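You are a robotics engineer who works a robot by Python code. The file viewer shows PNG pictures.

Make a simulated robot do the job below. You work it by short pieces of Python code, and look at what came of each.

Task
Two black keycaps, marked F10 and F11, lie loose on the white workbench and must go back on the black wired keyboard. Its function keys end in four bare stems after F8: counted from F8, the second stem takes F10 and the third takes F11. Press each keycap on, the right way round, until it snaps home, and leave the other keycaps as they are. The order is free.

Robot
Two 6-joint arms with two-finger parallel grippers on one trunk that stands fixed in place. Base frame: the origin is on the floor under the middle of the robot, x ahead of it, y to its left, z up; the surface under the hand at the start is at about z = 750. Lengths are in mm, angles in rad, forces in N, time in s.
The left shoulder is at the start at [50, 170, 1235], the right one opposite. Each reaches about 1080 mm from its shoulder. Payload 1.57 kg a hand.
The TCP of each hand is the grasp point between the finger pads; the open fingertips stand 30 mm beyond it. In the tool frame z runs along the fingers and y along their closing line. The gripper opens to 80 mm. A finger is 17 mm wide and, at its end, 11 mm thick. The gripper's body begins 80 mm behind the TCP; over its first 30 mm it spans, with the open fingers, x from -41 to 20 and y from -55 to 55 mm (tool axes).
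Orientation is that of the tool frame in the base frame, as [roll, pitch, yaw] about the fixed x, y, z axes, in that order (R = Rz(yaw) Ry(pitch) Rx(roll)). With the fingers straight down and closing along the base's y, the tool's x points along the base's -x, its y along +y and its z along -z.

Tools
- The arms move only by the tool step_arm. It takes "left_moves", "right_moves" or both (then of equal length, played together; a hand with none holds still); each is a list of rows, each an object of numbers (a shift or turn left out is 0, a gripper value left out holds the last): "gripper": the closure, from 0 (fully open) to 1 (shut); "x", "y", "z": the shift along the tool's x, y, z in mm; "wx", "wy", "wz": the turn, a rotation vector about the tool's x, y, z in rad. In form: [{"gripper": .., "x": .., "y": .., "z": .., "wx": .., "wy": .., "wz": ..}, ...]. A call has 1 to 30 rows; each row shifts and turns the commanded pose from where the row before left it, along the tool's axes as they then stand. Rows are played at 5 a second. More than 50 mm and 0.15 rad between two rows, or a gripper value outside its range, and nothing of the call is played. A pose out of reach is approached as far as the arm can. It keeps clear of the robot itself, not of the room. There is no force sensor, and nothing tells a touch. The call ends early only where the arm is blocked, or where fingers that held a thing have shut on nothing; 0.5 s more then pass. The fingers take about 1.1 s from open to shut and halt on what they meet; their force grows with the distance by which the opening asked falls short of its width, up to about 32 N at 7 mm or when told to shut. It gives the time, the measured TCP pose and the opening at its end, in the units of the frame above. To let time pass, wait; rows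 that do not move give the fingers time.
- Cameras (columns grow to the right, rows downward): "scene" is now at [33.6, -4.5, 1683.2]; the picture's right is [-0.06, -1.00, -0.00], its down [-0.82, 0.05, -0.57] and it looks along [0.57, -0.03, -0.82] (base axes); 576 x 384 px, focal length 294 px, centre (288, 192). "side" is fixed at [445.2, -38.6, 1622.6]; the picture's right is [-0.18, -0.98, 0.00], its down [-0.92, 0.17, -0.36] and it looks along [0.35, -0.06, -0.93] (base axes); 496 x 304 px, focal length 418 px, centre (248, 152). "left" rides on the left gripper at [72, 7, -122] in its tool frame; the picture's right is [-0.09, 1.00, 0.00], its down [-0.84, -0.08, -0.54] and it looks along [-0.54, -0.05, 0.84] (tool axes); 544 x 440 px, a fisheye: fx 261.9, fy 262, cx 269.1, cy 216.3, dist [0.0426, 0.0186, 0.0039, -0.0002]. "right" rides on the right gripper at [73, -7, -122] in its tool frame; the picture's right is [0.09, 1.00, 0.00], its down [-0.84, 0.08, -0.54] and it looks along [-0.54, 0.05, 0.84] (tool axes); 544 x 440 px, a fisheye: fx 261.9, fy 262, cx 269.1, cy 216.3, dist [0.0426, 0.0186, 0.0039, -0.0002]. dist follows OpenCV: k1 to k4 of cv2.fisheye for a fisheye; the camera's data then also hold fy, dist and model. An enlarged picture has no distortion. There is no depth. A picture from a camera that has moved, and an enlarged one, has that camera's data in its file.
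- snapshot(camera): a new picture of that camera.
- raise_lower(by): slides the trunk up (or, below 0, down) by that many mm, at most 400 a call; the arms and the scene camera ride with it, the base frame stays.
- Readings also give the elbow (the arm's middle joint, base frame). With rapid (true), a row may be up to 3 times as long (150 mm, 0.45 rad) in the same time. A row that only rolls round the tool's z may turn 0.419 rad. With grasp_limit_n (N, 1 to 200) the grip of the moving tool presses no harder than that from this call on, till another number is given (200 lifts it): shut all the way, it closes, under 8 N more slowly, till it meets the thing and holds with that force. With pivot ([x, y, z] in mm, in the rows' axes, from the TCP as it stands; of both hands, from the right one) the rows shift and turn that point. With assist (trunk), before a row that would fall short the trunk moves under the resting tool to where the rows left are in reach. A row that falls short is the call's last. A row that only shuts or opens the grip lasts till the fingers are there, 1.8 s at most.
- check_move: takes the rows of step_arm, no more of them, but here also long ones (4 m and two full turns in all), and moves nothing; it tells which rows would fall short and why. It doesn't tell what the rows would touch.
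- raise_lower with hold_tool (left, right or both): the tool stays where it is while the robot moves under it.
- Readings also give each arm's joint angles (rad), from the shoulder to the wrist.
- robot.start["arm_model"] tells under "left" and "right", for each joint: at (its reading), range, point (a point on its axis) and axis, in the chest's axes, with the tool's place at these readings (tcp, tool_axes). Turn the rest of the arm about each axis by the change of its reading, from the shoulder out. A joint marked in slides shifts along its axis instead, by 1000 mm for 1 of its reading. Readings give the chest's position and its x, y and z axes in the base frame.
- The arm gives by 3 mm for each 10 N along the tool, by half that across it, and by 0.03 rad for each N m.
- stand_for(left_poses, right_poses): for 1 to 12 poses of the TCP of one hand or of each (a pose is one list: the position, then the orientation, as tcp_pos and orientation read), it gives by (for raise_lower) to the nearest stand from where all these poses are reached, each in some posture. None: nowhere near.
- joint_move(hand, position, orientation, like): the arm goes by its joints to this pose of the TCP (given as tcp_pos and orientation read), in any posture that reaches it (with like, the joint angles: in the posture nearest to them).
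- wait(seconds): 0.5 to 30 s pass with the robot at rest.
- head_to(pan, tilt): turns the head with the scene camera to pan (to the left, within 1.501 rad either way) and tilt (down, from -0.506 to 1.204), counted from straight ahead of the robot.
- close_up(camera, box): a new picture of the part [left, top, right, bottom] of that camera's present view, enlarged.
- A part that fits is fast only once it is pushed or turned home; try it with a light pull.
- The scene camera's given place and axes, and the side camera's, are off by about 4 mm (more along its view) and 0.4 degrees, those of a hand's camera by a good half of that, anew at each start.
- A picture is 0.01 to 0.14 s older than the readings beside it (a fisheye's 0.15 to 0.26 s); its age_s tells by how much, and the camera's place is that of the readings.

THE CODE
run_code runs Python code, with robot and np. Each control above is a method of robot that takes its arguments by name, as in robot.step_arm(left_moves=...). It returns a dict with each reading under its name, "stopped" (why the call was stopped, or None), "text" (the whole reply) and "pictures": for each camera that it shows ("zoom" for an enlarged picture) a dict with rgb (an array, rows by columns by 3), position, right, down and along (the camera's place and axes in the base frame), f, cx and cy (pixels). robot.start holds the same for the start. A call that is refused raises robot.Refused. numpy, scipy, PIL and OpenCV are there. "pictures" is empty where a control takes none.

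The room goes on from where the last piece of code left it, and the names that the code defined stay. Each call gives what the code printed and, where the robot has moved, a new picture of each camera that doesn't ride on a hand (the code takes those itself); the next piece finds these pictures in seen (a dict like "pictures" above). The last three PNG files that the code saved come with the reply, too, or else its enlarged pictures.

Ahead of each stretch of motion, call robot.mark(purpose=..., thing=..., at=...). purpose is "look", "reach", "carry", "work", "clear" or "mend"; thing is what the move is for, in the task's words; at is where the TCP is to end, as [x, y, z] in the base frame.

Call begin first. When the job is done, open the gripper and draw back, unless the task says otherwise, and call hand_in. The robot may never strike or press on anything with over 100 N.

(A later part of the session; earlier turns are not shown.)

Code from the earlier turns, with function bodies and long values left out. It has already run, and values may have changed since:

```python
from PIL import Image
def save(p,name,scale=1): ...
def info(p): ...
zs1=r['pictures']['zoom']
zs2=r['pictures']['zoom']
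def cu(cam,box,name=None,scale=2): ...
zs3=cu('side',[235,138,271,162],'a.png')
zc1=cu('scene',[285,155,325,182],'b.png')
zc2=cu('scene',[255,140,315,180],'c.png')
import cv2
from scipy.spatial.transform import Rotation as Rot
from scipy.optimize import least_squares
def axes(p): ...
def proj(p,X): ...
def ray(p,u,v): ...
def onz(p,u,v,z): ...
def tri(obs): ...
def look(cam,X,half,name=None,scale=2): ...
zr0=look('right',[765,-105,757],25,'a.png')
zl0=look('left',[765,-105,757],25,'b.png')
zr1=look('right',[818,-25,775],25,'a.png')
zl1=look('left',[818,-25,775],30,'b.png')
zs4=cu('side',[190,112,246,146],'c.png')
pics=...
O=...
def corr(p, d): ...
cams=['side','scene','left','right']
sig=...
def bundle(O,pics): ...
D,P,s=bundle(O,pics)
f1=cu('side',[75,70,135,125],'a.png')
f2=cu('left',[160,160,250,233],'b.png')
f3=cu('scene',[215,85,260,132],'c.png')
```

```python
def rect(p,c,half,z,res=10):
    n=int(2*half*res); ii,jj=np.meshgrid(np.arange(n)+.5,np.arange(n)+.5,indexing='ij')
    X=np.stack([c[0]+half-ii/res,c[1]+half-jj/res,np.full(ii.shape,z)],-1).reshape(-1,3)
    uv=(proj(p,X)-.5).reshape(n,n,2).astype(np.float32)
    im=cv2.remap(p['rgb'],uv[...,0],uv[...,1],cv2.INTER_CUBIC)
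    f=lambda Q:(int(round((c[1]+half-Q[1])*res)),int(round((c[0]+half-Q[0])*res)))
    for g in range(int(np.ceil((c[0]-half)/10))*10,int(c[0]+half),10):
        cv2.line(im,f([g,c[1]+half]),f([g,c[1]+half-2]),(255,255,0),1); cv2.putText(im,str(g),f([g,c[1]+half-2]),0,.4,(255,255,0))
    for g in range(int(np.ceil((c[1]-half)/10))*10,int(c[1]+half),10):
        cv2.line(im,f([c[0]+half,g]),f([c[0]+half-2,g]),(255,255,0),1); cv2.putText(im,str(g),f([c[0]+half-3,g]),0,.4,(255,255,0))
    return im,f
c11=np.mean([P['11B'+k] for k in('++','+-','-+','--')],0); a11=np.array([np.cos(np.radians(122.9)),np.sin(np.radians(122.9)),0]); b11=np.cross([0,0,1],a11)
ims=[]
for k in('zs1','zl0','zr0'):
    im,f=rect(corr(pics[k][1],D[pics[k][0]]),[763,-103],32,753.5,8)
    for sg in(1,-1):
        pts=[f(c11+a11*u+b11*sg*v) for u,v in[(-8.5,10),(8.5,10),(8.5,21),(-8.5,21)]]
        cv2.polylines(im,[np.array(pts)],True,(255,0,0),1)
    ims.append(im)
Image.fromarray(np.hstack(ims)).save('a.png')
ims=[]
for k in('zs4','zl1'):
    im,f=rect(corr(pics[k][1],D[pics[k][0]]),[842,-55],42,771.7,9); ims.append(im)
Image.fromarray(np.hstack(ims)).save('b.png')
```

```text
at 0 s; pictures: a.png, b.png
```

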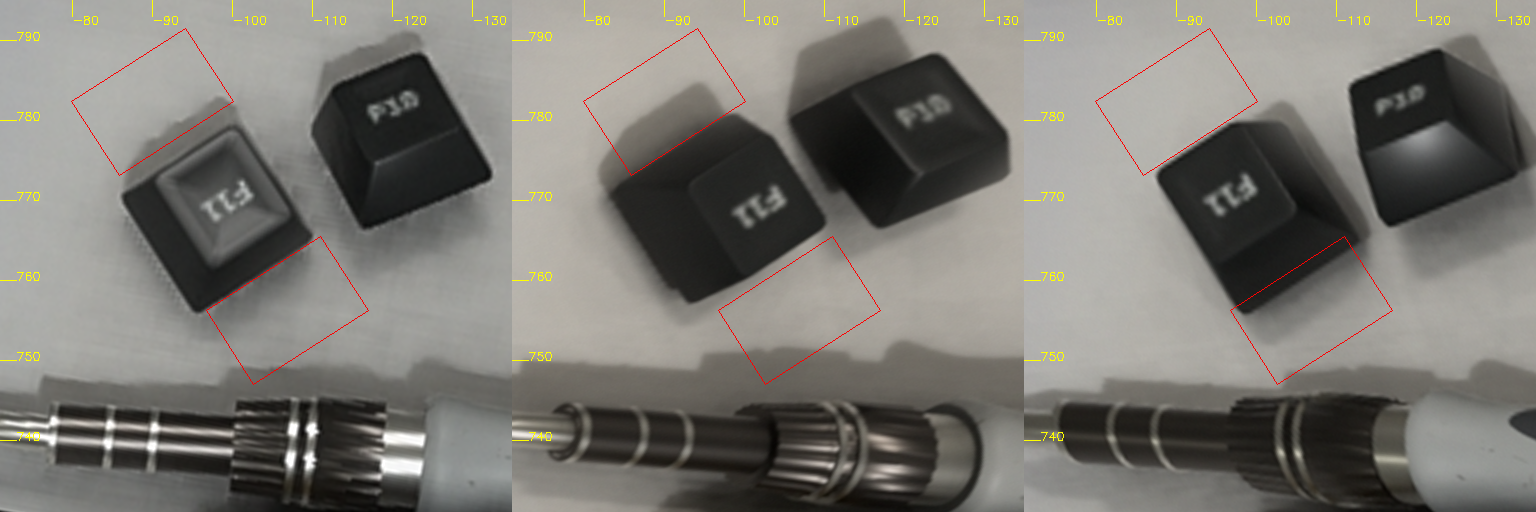

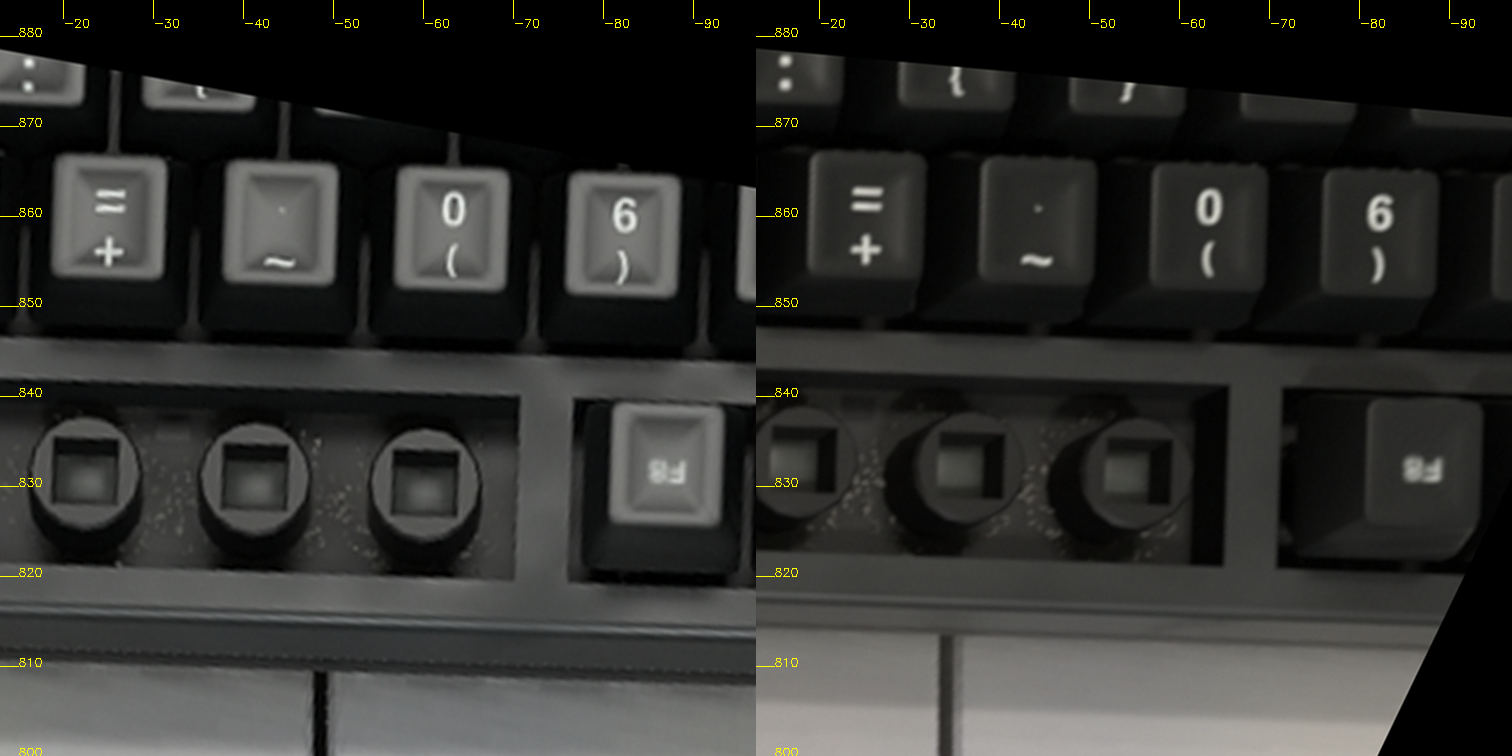

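```python
fr80a=cu('right',[170,150,230,210],'a.png'); fr80b=cu('right',[310,160,370,220],'b.png')
ST=dict(robot.start)
def upd(r):
    for k in r:
        if k.startswith(('left_','right_','chest')): ST[k]=r[k]
    print('stopped:',r['stopped'],'t',r.get('t'))
    for h in('left','right'): print(h,ST[h+'_tcp_pos'],ST[h+'_orientation'],ST[h+'_grip_width'],ST[h+'_joint angles'])
    print('chest',ST['chest position'])
def pose(h): return np.array(ST[h+'_tcp_pos'],float),Rot.from_euler('xyz',ST[h+'_orientation']).as_matrix()
def Rtool(psi,tilt=0.):
    # psi: azimuth of tool x ; tilt>0 swings the fingers away from tool x side
    psi,t=np.radians([psi,tilt]); h=np.array([np.cos(psi),np.sin(psi),0]); up=np.array([0,0,1.])
    x=h*np.cos(t)-up*np.sin(t); z=-h*np.sin(t)-up*np.cos(t); return np.c_[x,np.cross(z,x),z]
L=220.
def rows_to(h,xy,R1,n,grip=None,start=None,wrist=False,g0=None):
    p0,R0=start if start is not None else pose(h); w0=p0-L*R0[:,2]
    w1=np.r_[np.array(xy[:2],float)-(0 if wrist else L*R1[:2,2]),w0[2]]
    rv=Rot.from_matrix(R0.T@R1).as_rotvec(); rows=[]; p,R=p0,R0
    for i in range(1,n+1):
        s=(1-np.cos(np.pi*i/n))/2; Ri=R0@Rot.from_rotvec(rv*s).as_matrix(); pi=w0+(w1-w0)*s+L*Ri[:,2]
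        d=R.T@(pi-p); w=Rot.from_matrix(R.T@Ri).as_rotvec()
        row=dict(zip(('x','y','z','wx','wy','wz'),map(float,np.r_[d,w])))
        if grip is not None: row['gripper']=float(grip)
        rows.append(row); p,R=pi,Ri
    return rows,p
rr,pr=rows_to('right',c11+0.6*b11,Rtool(122.9),13,grip=1-21/80)
rl,pl=rows_to('left',[600,175],Rtool(160,52),13,wrist=True)
print(pr,pl)
print(robot.check_move(left_moves=rl,right_moves=rr)['text'])
```

```text
[ 768.81  -98.73 1013.6 ] [ 762.91  115.71 1097.85]
every row is in reach
at 0 s; pictures: scene, side, a.png, b.png
```

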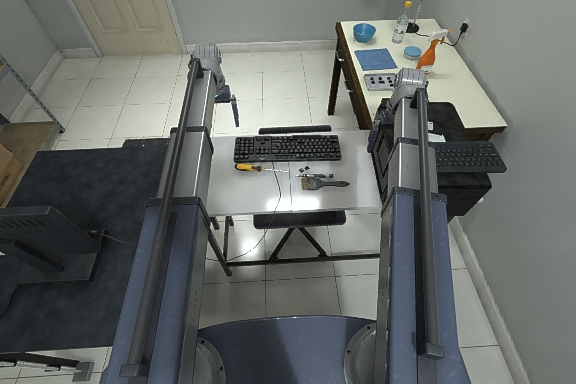

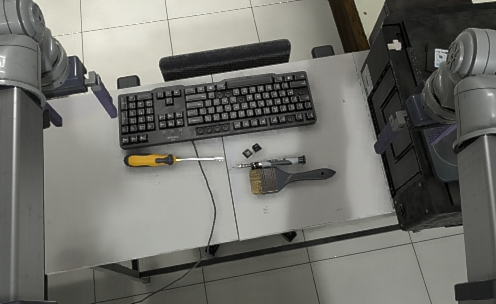

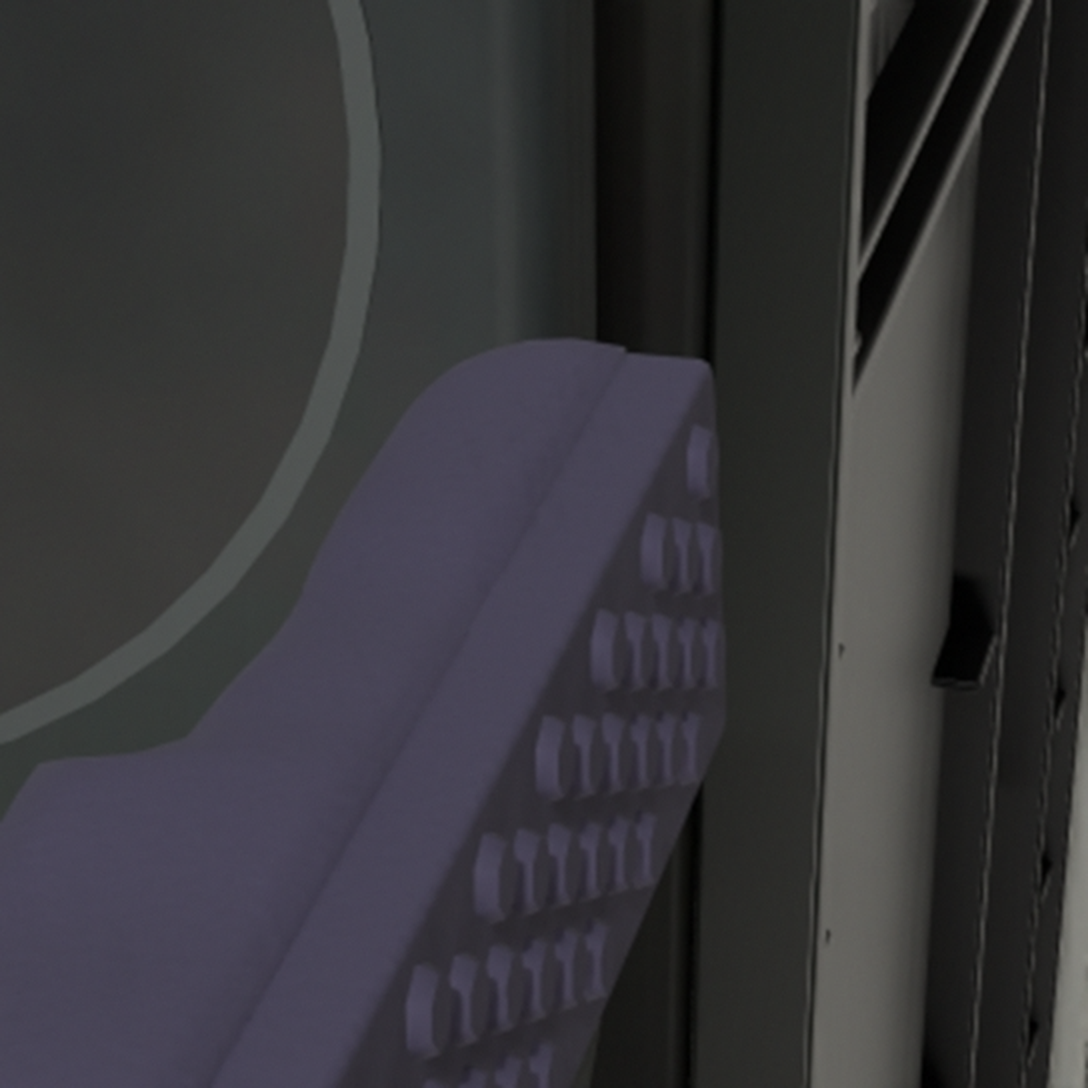

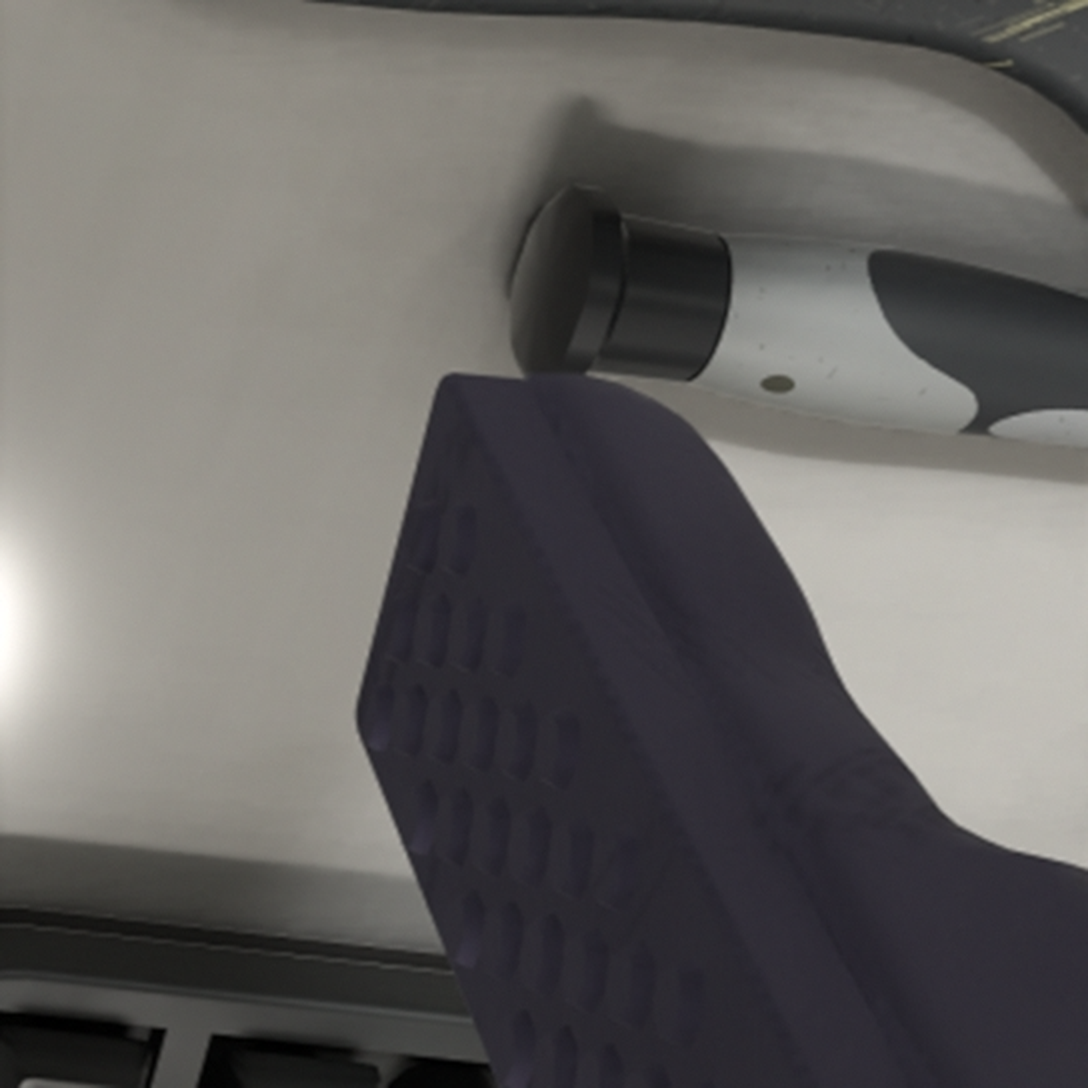

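```python
pose0={h:pose(h) for h in('left','right')}
robot.mark(purpose='reach',thing='F11 keycap',at=[768.8,-98.7,785])
r=robot.step_arm(left_moves=rl,right_moves=rr); upd(r); print(r['text'])
pose1={h:pose(h) for h in('left','right')}
zr2=look('right',[772,-105,755],30,'a.png')
zr3=look('right',[835,-45,765],42,'b.png')
save(robot.snapshot(camera='right')['pictures']['right'],'c.png')
```

```text
stopped: None t 3.7
left [762.1, 115.3, 1098.9] [3.141, 0.911, 2.793] 80.1 [0.007, 0.0, 0.059, 0.089, 0.421, -0.737, -0.545]
right [766.0, -99.7, 1013.2] [-3.139, 0.001, 2.148] 21.3 [-0.098, 0.0, 0.155, 0.164, -0.002, -1.574, 1.091]
chest [1.4, 0.9, 1233.1]
t: 3.7
left_tcp_pos: [762.1, 115.3, 1098.9]
left_orientation: [3.141, 0.911, 2.793]
left_grip_width: 80.1
left_joint angles: [0.007, 0.0, 0.059, 0.089, 0.421, -0.737, -0.545]
left_elbow: [500.2, 174.1, 1234.9]
right_tcp_pos: [766.0, -99.7, 1013.2]
right_orientation: [-3.139, 0.001, 2.148]
right_grip_width: 21.3
right_joint angles: [-0.098, 0.0, 0.155, 0.164, -0.002, -1.574, 1.091]
right_elbow: [665.2, -111.9, 1235.5]
left joints allow a turn about the tool's z of: [2.443, -3.491]
right joints allow a turn about the tool's z of: [1.92, -4.014]
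trunk travel left (down, up): [-740.0, 230.0]
chest position: [1.4, 0.9, 1233.1]
chest axes: [[1.0, 0.0, -0.0007], [0.0, 1.0, -0.0001], [0.0007, 0.0001, 1.0]]
head pan, tilt: [-0.058, 0.967]
at 4 s; pictures: scene, side, a.png, b.png, c.png
```

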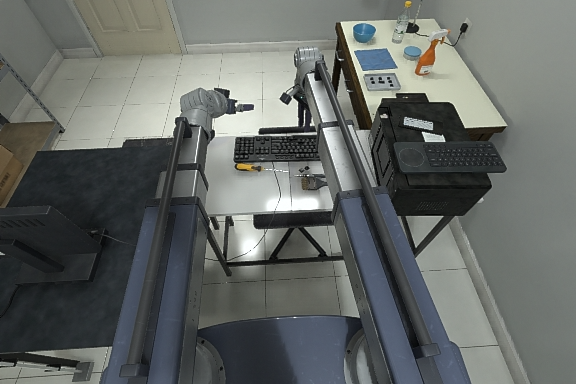

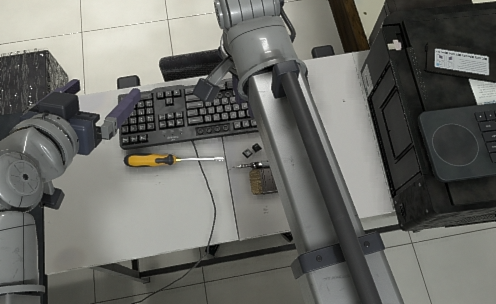

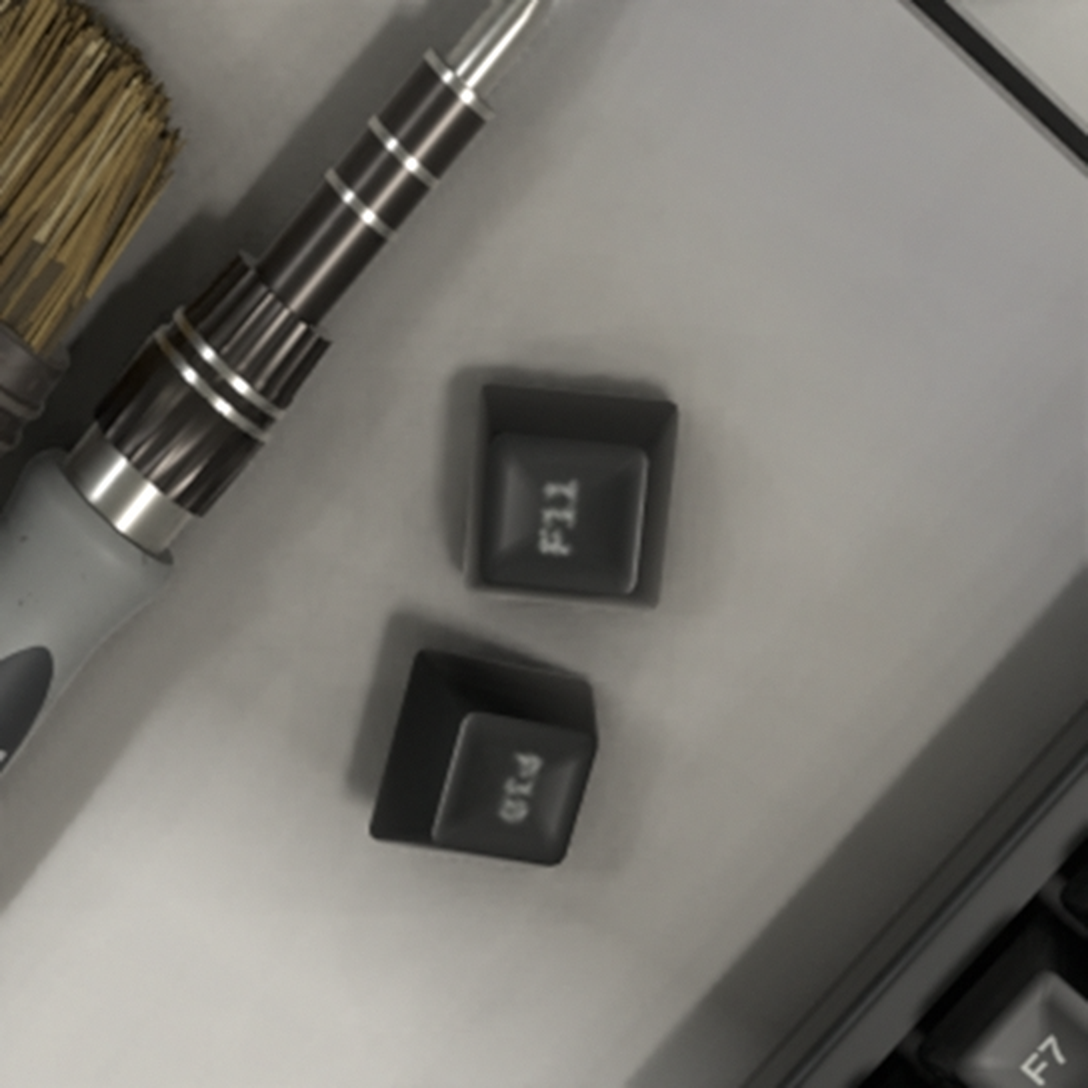

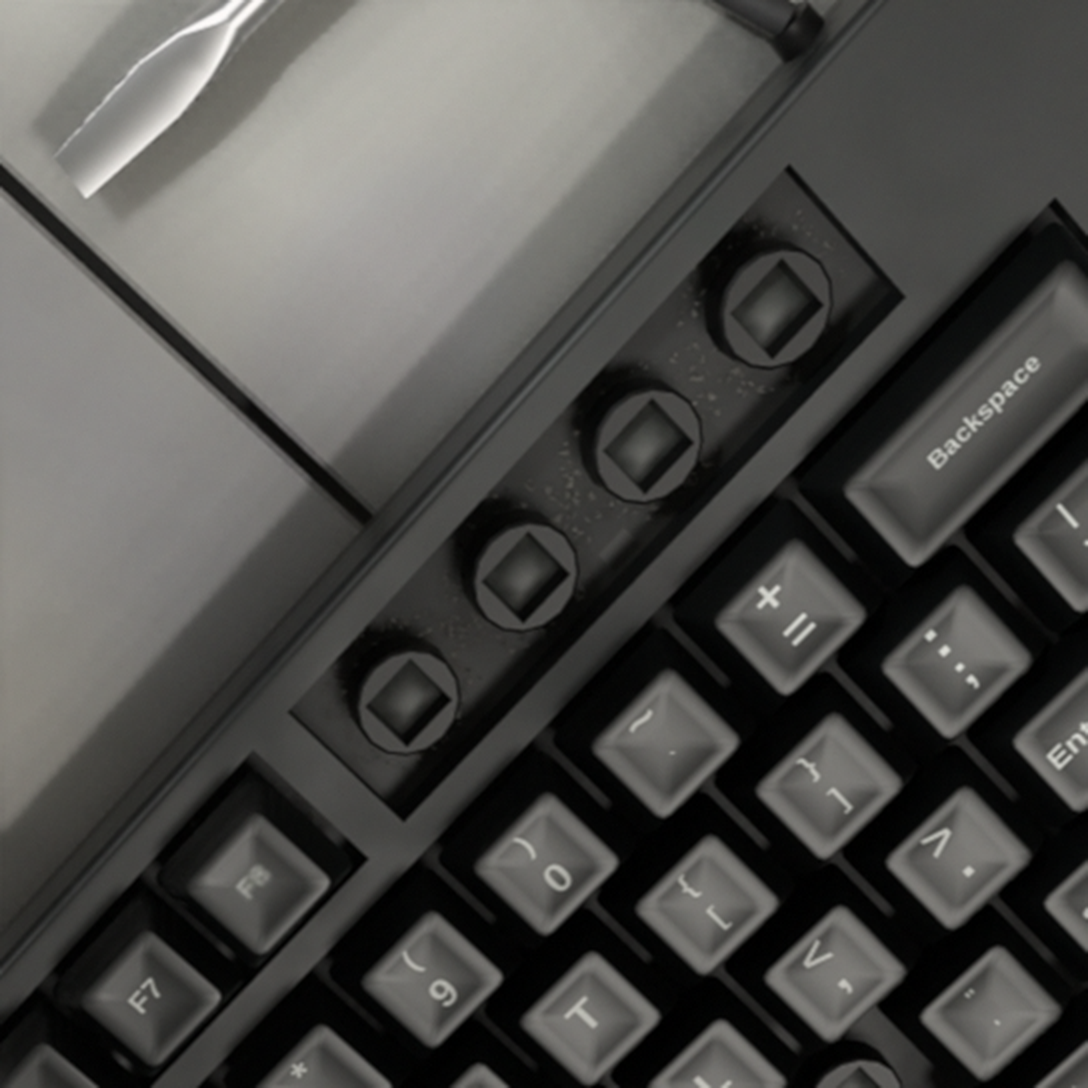

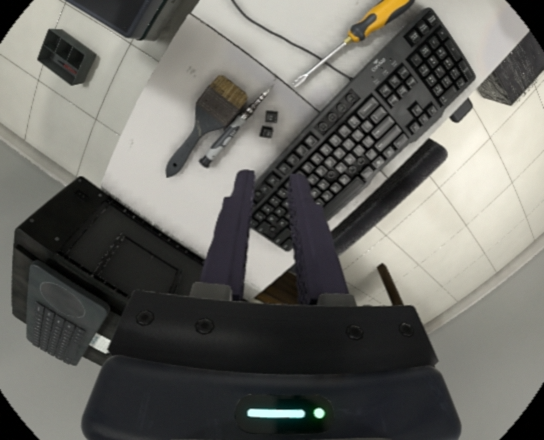

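```python
fr21=cu('right',[232,150,322,222])
robot.mark(purpose='reach',thing='F11 keycap',at=[768.8,-98.7,803])
r=robot.raise_lower(by=-210); upd(r)
pose2={h:pose(h) for h in('left','right')}
zr4=look('right',[772,-105,757],48,'a.png')
zl2=look('left',[772,-105,762],36,'b.png')
zr5=look('right',[838,-40,765],75,'c.png')
```

```text
stopped: None t 6.6
left [760.7, 114.9, 889.2] [3.14, 0.91, 2.794] 80.1 [0.007, 0.0, 0.058, 0.089, 0.419, -0.737, -0.543]
right [765.2, -99.2, 803.2] [-3.139, 0.0, 2.148] 21.3 [-0.098, 0.0, 0.155, 0.164, 0.0, -1.574, 1.093]
chest [0.9, -0.1, 1024.3]
at 7 s; pictures: scene, side, a.png, b.png, c.png
```

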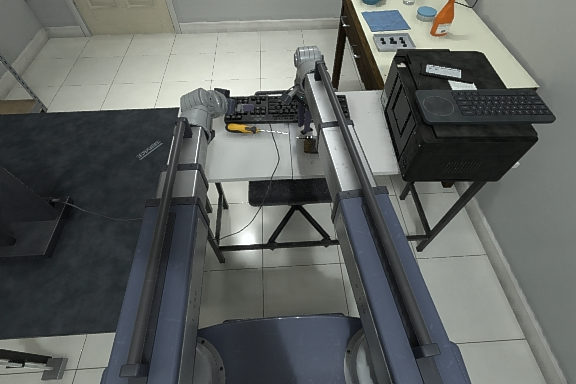

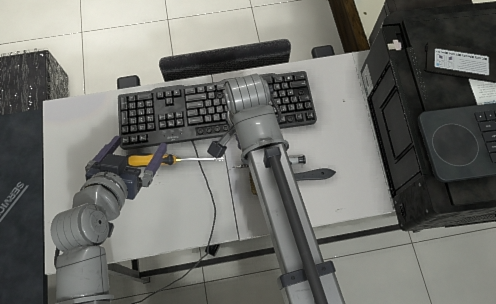

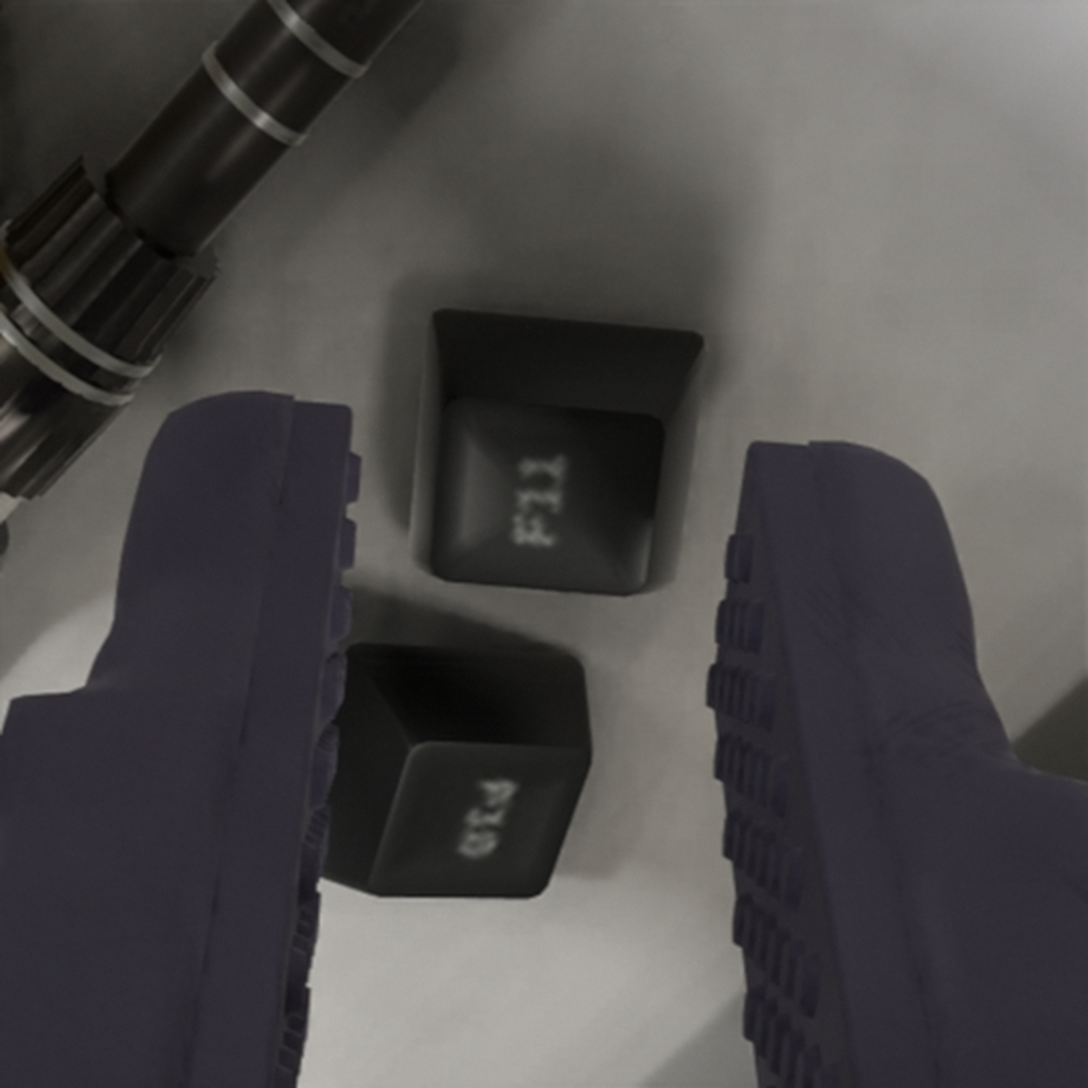

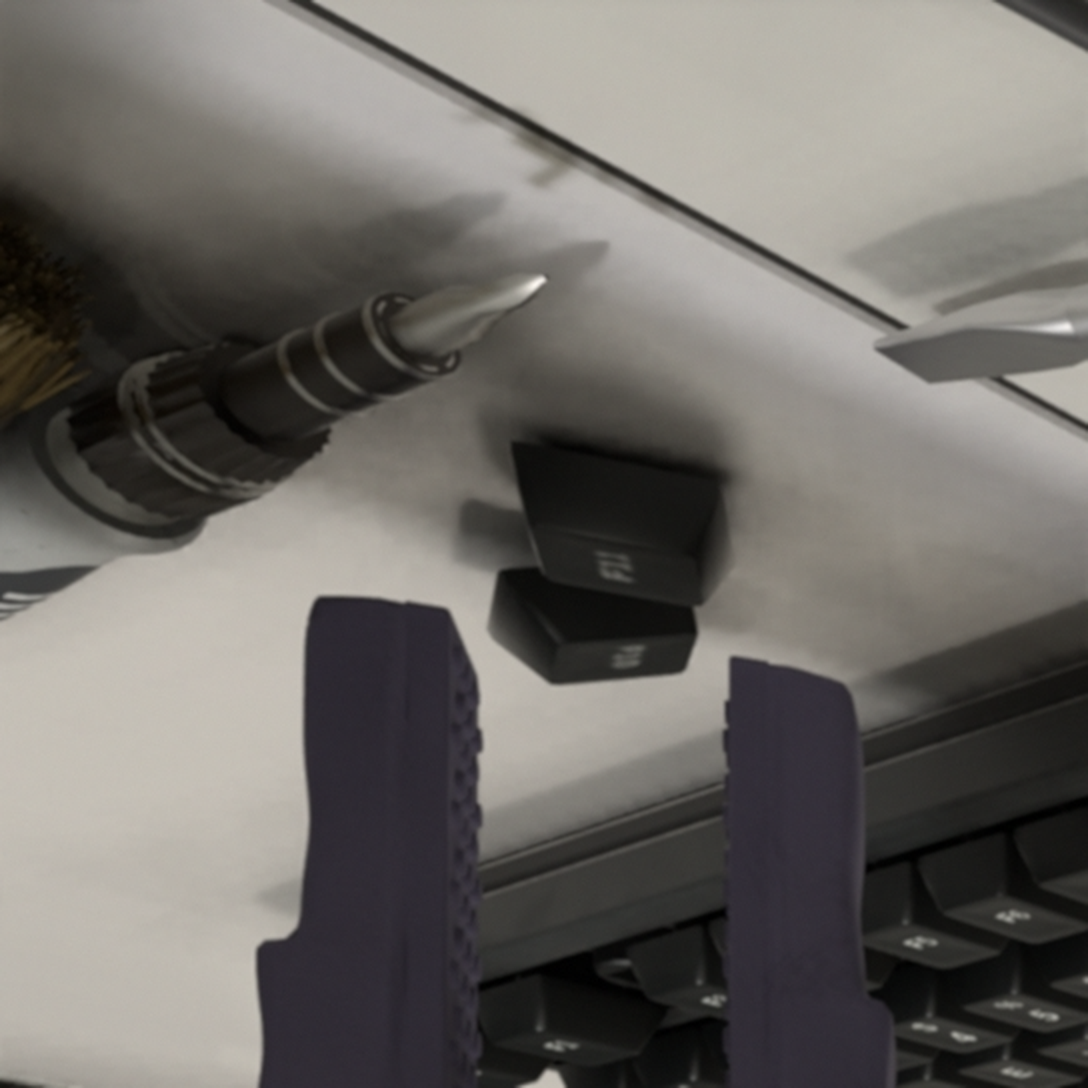

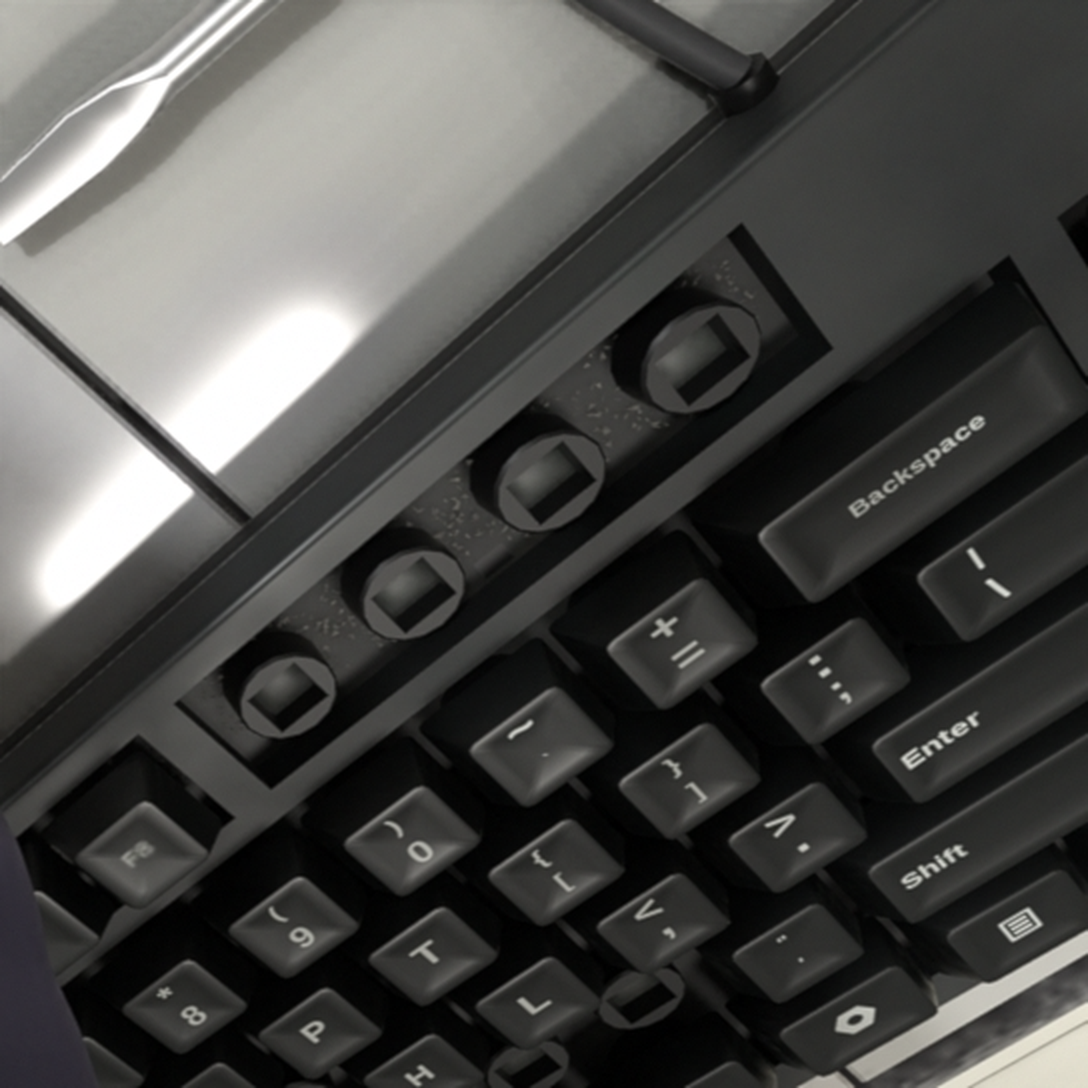

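```python
def gam(p,name,g=0.6,scale=2):
    im=(255*(p['rgb']/255.)**g).astype(np.uint8); save({'rgb':im},name,scale)
zl3=look('left',[838,-38,765],42); gam(zl3,'a.png')
gam(zl2,'b.png'); gam(zr4,'c.png')
```

```text
at 7 s; pictures: a.png, b.png, c.png
```

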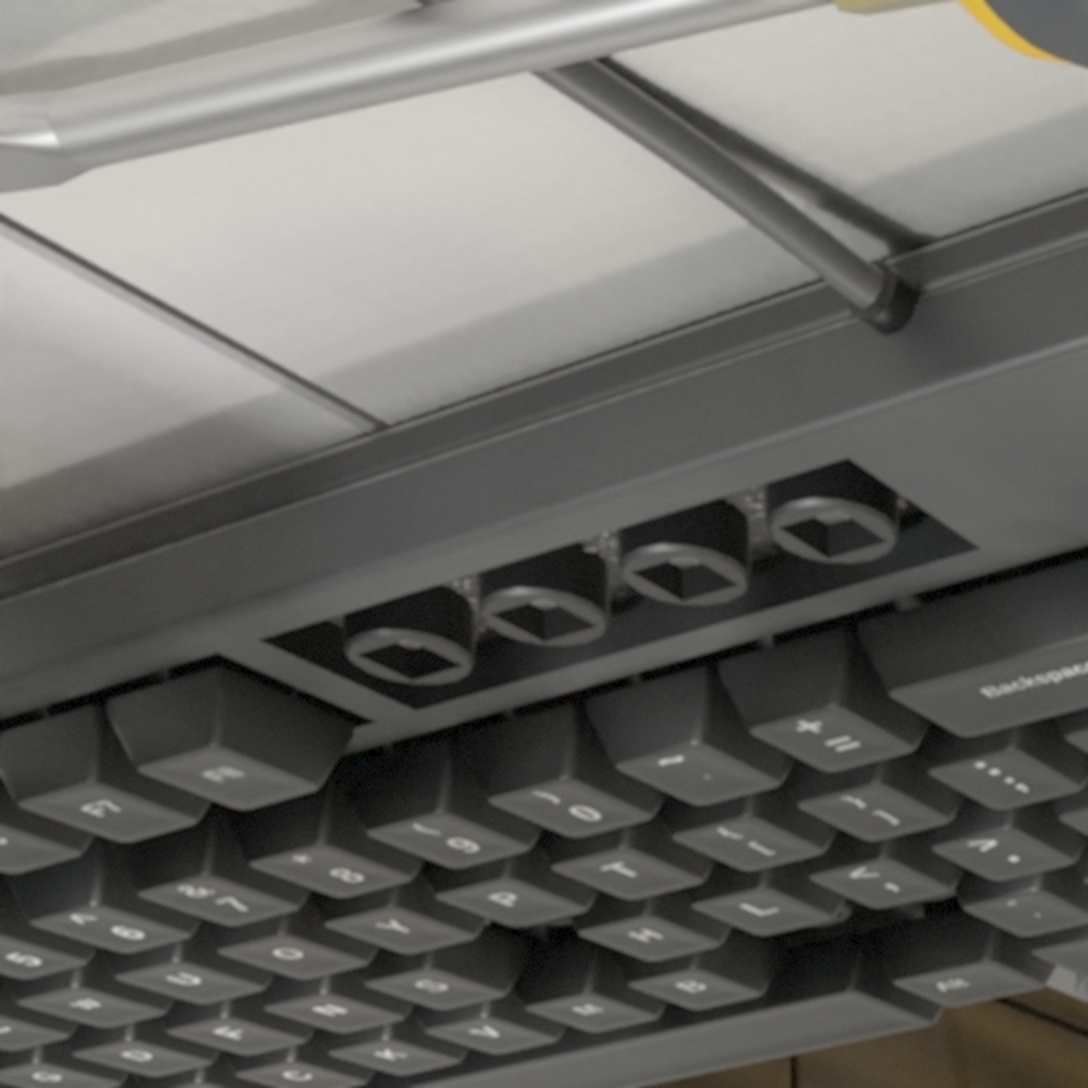

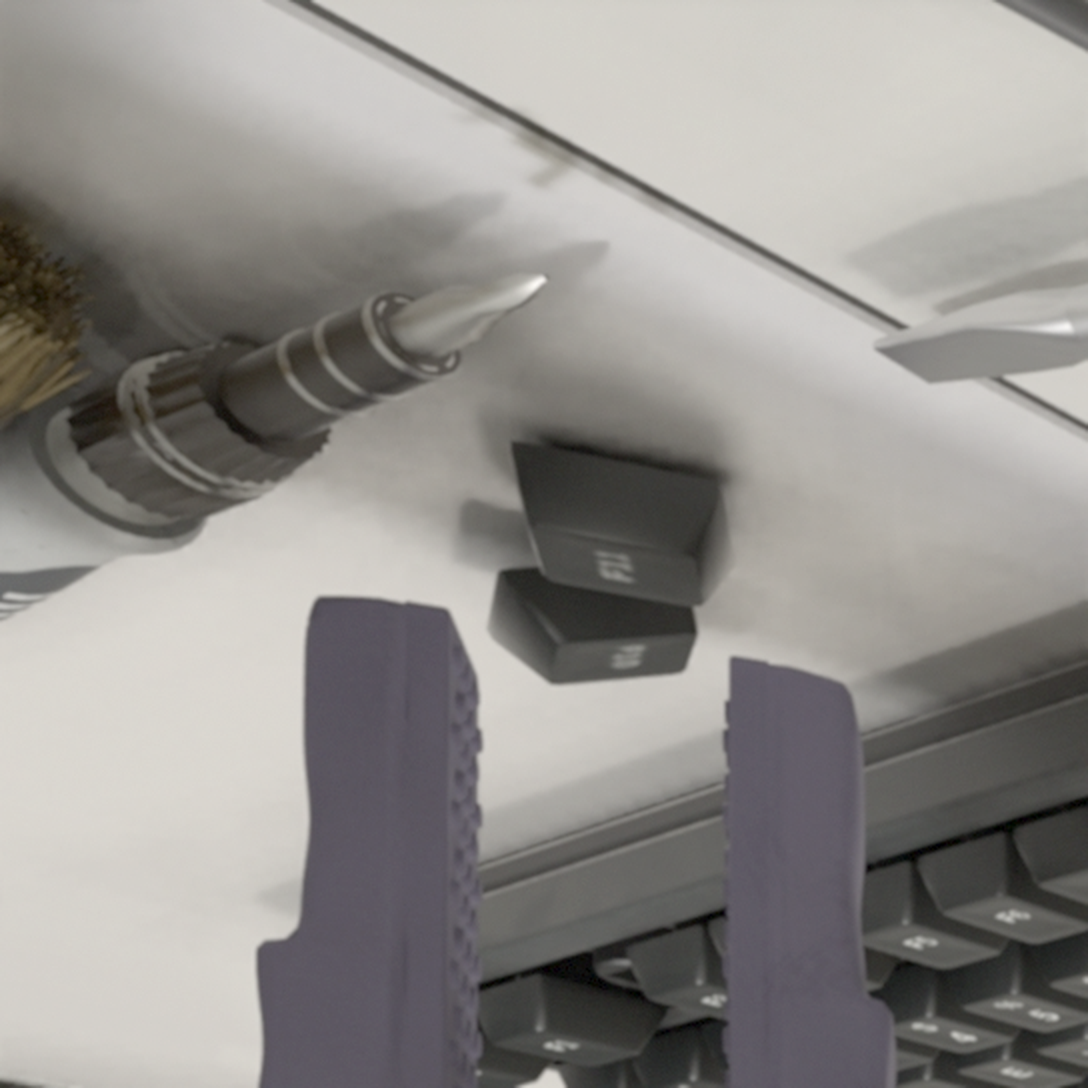

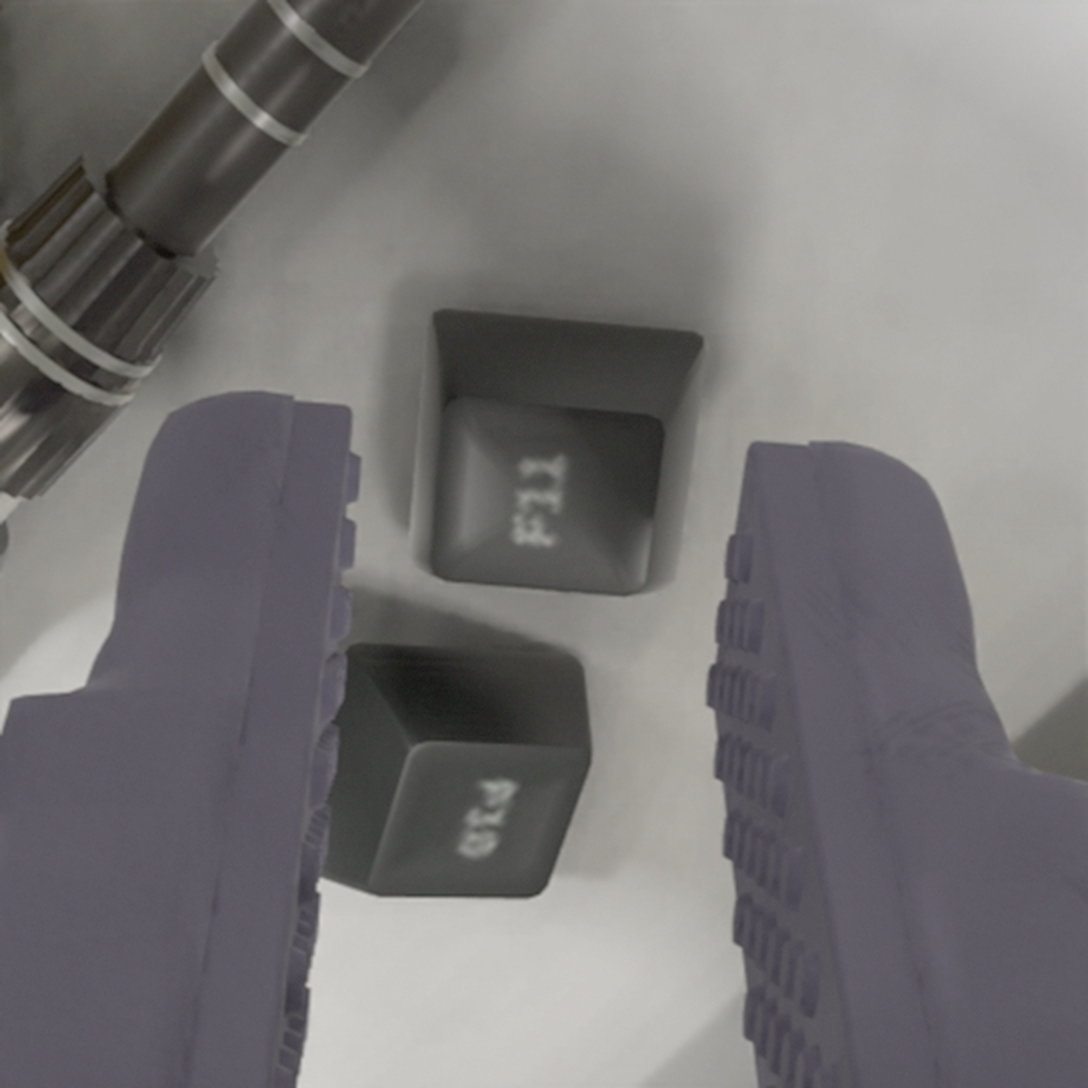

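```python
poses={0:pose0,1:pose1,2:pose2}
PIC={k:(c,p,0) for k,(c,p) in pics.items()}
PIC.update(zr2=('right',zr2,1),zr3=('right',zr3,1),zr4=('right',zr4,2),zr5=('right',zr5,2),zl2=('left',zl2,2),zl3=('left',zl3,2),fr80a=('right',fr80a,0),fr80b=('right',fr80b,0))
for k,(c,p,st) in PIC.items():
    if c in('left','right'):
        t,R=poses[st][c]; print(k,R.T@(p['position']-t),(R.T@axes(p)[2])*100,(R.T@axes(p)[0])*100)
def add(k,**kw):
    for n,uv in kw.items(): O.setdefault(n,{})[k]=uv
add('zr3',W1=(288,712),W2=(403,821),W3=(788,163),W4=(906,297),plus=(768,597),eq=(799,629),tilde=(642,720),F8=(253,883),S9=(407,701),S10=(526,576),S11=(649.5,444.5),S12=(777,308),flat=(87,198))
add('zr5',W1=(174,703),W2=(272,789),W3=(741,223),W4=(833,349),plus=(664,627),eq=(688,654),tilde=(520,729),F8=(137,855),S9=(288,696.5),S10=(414,594.5),S11=(552,482.5),S12=(703,358),flat=(3,245))
add('zl3',W1=(262,639),W2=(414,710),W3=(848,459),W4=(979,548),plus=(809,727),eq=(842,743),tilde=(670,761),F8=(222,774),S9=(409,658),S10=(545,618),S11=(686,577),S12=(833,534))
add('zl2',flat=(930,382),tip=(547,277),t11=(615,567),t10=(628,657))
add('zl1',flat=(315,38))
add('zr4',t11=(540,500),t10=(488,818)); add('zr2',t11=(558,518),t10=(520,788))
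add('zs3',t11=(366,366),t10=(573,204)); add('zr0',t11=(564,582),t10=(333,660)); add('zl0',t11=(664,608),t10=(538,741))
O['11B++'].update(zr4=(433,310),zl2=(512,442),zr2=(483,385)); O['11B+-'].update(zr4=(704,333),zl2=(722,480),zr2=(679,402))
FO=[('zr4',-1,21.3,0,(352,406)),('zr4',1,21.3,0,(749,441)),('zr4',-1,21.3,1,(294,402)),('zr4',1,21.3,1,(809,445)),
('zl2',-1,21.3,0,(449,609)),('zl2',1,21.3,0,(731,657)),('zl2',-1,21.3,1,(407,603)),('zl2',1,21.3,1,(769,663)),
('fr80a',-1,80,0,(710,360)),('fr80a',-1,80,1,(627,352)),('fr80a',-1,80,2,(724,735)),('fr80b',1,80,0,(443,372)),('fr80b',1,80,1,(527,379)),('fr80b',1,80,2,(354,718))]
MNT={}
for c in('left','right'):
    ks=[k for k in PIC if PIC[k][0]==c]
    MNT[c]=(np.mean([poses[PIC[k][2]][c][1].T@(PIC[k][1]['position']-poses[PIC[k][2]][c][0]) for k in ks],0),Rot.from_matrix([poses[PIC[k][2]][c][1].T@axes(PIC[k][1]).T for k in ks]).mean().as_matrix())
def pert(T,d): return T[0]+T[1]@d[:3],T[1]@Rot.from_rotvec(d[3:]).as_matrix()
def mul(A,B): return A[0]+A[1]@B[0],A[1]@B[1]
def inv(A): return -A[1].T@A[0],A[1].T
def setcam(p,T):
    q=dict(p); q['position']=T[0]; q['right'],q['down'],q['along']=T[1].T; return q
def bundle2():
    names=[n for n in O if n[0]!='1' or n in('11B++','11B+-')]
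    stops=sorted({(c,st) for c,p,st in PIC.values() if c in MNT}); ns=len(stops)
    X0=np.array([tri([(PIC[k][1],u/2,v/2) for k,(u,v) in O[n].items()])[0] for n in names])
    def unpack(x):
        D={c:x[6*i:6*i+6] for i,c in enumerate(cams)}; E={s_:x[24+6*i:30+6*i] for i,s_ in enumerate(stops)}
        F=x[24+6*ns:28+6*ns]; X=x[28+6*ns:].reshape(-1,3)
        T={s_:pert(poses[s_[1]][s_[0]],E[s_]) for s_ in stops}; M={c:pert(MNT[c],D[c]) for c in MNT}
        Q={k:(setcam(p,mul(T[c,st],M[c])) if c in MNT else corr(p,D[c])) for k,(c,p,st) in PIC.items()}
        return D,E,F,X,T,M,Q
    def res(x):
        D,E,F,X,T,M,Q=unpack(x)
        r=[D[c]/sig[c] for c in cams]+[E[s_]/[.5,.5,.5,.0012,.0012,.0012] for s_ in stops]+[[(F[0]-30)/.4]]
        for k in PIC:
            idx=[i for i,n in enumerate(names) if k in O[n]]
            if idx: r.append((proj(Q[k],X[idx])-np.array([O[names[i]][k] for i in idx])/2).ravel()/.7)
        for k,sg,g,kind,uv in FO:
            t,R=T['right',PIC[k][2]]; q=np.array([F[1]*(-1 if kind==2 else 1),sg*(g/2+(F[3] if kind==1 else F[2])),F[0]])
            r.append((proj(Q[k],t+R@q)[0]-np.array(uv)/2)/(3 if kind==2 else 1))
        return np.concatenate(r)
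    x0=np.r_[np.zeros(24+6*ns),30,8.5,.5,3.5,X0.ravel()]
    s=least_squares(res,x0,x_scale=np.r_[np.tile([1,1,1,.002,.002,.002],4+ns),np.ones(4+X0.size)],loss='soft_l1')
    D,E,F,X,T,M,Q=unpack(s.x)
    return D,E,F,dict(zip(names,X)),T,M,Q,s
D,E,F,PW,T,M,Q,s=bundle2()
for c in cams: print(c,D[c][:3],D[c][3:]*1000)
for k in E: print(k,E[k][:3],E[k][3:]*1000,T[k][0])
print(F,s.fun[-28:])
for n in PW: print(n,PW[n],[np.round(np.linalg.norm(proj(Q[k],PW[n])[0]-np.array(uv)/2),1).item() for k,uv in O[n].items()])
```

```text
zr0 [  73.29   -7.55 -121.27] [-53.9    5.01  84.08] [ 9.24 99.57 -0.01]
zr1 [  73.29   -7.55 -121.27] [-53.9    5.01  84.08] [ 9.24 99.57 -0.01]
zl0 [  73.02    6.09 -120.93] [-53.92  -4.76  84.08] [-9.1  99.58 -0.2 ]
zl1 [  73.02    6.09 -120.93] [-53.92  -4.76  84.08] [-9.1  99.58 -0.2 ]
zr2 [  72.4    -5.95 -121.66] [-53.83   4.98  84.13] [ 9.32 99.56  0.08]
zr3 [  72.4    -5.95 -121.66] [-53.83   4.98  84.13] [ 9.32 99.56  0.08]
zr4 [  71.82   -6.89 -123.18] [-53.72   4.96  84.2 ] [ 9.22 99.57  0.02]
zr5 [  71.82   -6.89 -123.18] [-53.72   4.96  84.2 ] [ 9.22 99.57  0.02]
zl2 [  73.01    7.49 -122.25] [-53.82  -5.14  84.13] [-9.28 99.57  0.14]
zl3 [  73.01    7.49 -122.25] [-53.82  -5.14  84.13] [-9.28 99.57  0.14]
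fr80a [  73.29   -7.55 -121.27] [-53.9    5.01  84.08] [ 9.24 99.57 -0.01]
fr80b [  73.29   -7.55 -121.27] [-53.9    5.01  84.08] [ 9.24 99.57 -0.01]
side [ 0.42 -0.38  1.19] [ 0.53  3.71 -1.85]
scene [-0.56  0.45  0.97] [-4.7  -0.03  3.57]
left [-1.34 -1.45 -1.59] [ 0.76 -3.   -3.79]
right [-1.2  0.1 -1.9] [-1.83 -0.84 -0.77]
('left', 0) [-0.25 -0.19 -0.07] [ 0.35 -0.52 -0.62] [ 793.55  170.51 1013.37]
('left', 2) [0.59 0.07 0.08] [0.06 0.59 0.39] [760.44 115.07 888.68]
('right', 0) [ 0.02 -0.04 -0.11] [-0.66 -0.59  0.33] [ 651.88 -342.34 1013.71]
('right', 1) [ 0.48 -0.13 -0.07] [0.28 0.51 0.03] [ 765.63  -99.36 1013.27]
('right', 2) [-0.26  0.12 -0.13] [ 0.22 -0.15 -0.45] [765.45 -99.35 803.33]
[29.85  8.31  0.77  4.15] [ 0.32 -0.46  0.37 -0.6  -0.27 -1.05 -0.5  -0.05  1.32  0.27  0.26 -0.13
  0.29 -0.45  0.71  0.15  0.12  0.33 -0.91  0.61 -0.05 -0.77  0.41  0.09
 -1.16  0.12  0.1   1.08]
W1 [821.72 -72.51 766.42] [0.6, 0.1, 0.5, 0.3, 0.5, 0.3, 1.4]
W2 [842.13 -73.15 766.48] [0.3, 0.4, 0.6, 0.4, 0.5, 0.4]
W3 [824.13   5.08 766.53] [0.1, 0.9, 0.3, 0.2, 0.6, 0.4, 0.5]
W4 [844.69   4.43 766.59] [0.3, 0.3, 1.6, 0.4, 0.8, 0.6, 0.5]
plus [854.38 -27.31 774.7 ] [0.8, 0.5, 0.4, 0.2, 0.4, 0.1, 0.6]
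eq [860.03 -27.45 774.57] [0.8, 0.3, 0.3, 0.2, 0.4, 0.3, 0.2]
tilde [853.23 -46.24 774.75] [0.2, 0.2, 0.2, 0.6, 0.3, 0.6, 0.2]
F8 [830.21 -89.33 774.56] [1.5, 0.6, 0.4, 0.8, 0.7, 0.3]
S9 [832.24 -62.6  766.85] [1.2, 0.0, 0.2, 0.8, 0.2, 0.2]
S10 [833.03 -43.58 766.74] [1.3, 0.5, 0.5, 0.7, 0.3, 0.1]
S11 [833.62 -24.52 766.84] [0.9, 0.7, 0.9, 0.8, 0.4, 0.0]
S12 [834.21  -5.51 766.91] [0.7, 0.3, 0.8, 0.3, 0.9, 0.5]
tip [740.8  -60.91 756.46] [0.3, 0.3, 0.3, 0.7, 0.3]
11B++ [755.83 -97.92 752.92] [0.9, 0.8, 1.1, 0.5, 0.3, 0.8, 0.8]
11B+- [770.43 -88.38 752.69] [1.3, 0.9, 1.1, 1.1, 1.3, 0.6]
flat [766.17 -46.33 757.09] [0.6, 0.6, 0.4, 1.3]
t11 [ 767.15 -101.29  760.48] [0.1, 0.3, 0.4, 0.2, 0.8, 0.2]
t10 [ 779.12 -121.91  760.07] [0.2, 0.4, 0.1, 0.7, 0.6, 0.7]
at 7 s; pictures: none, as the robot has not moved
```

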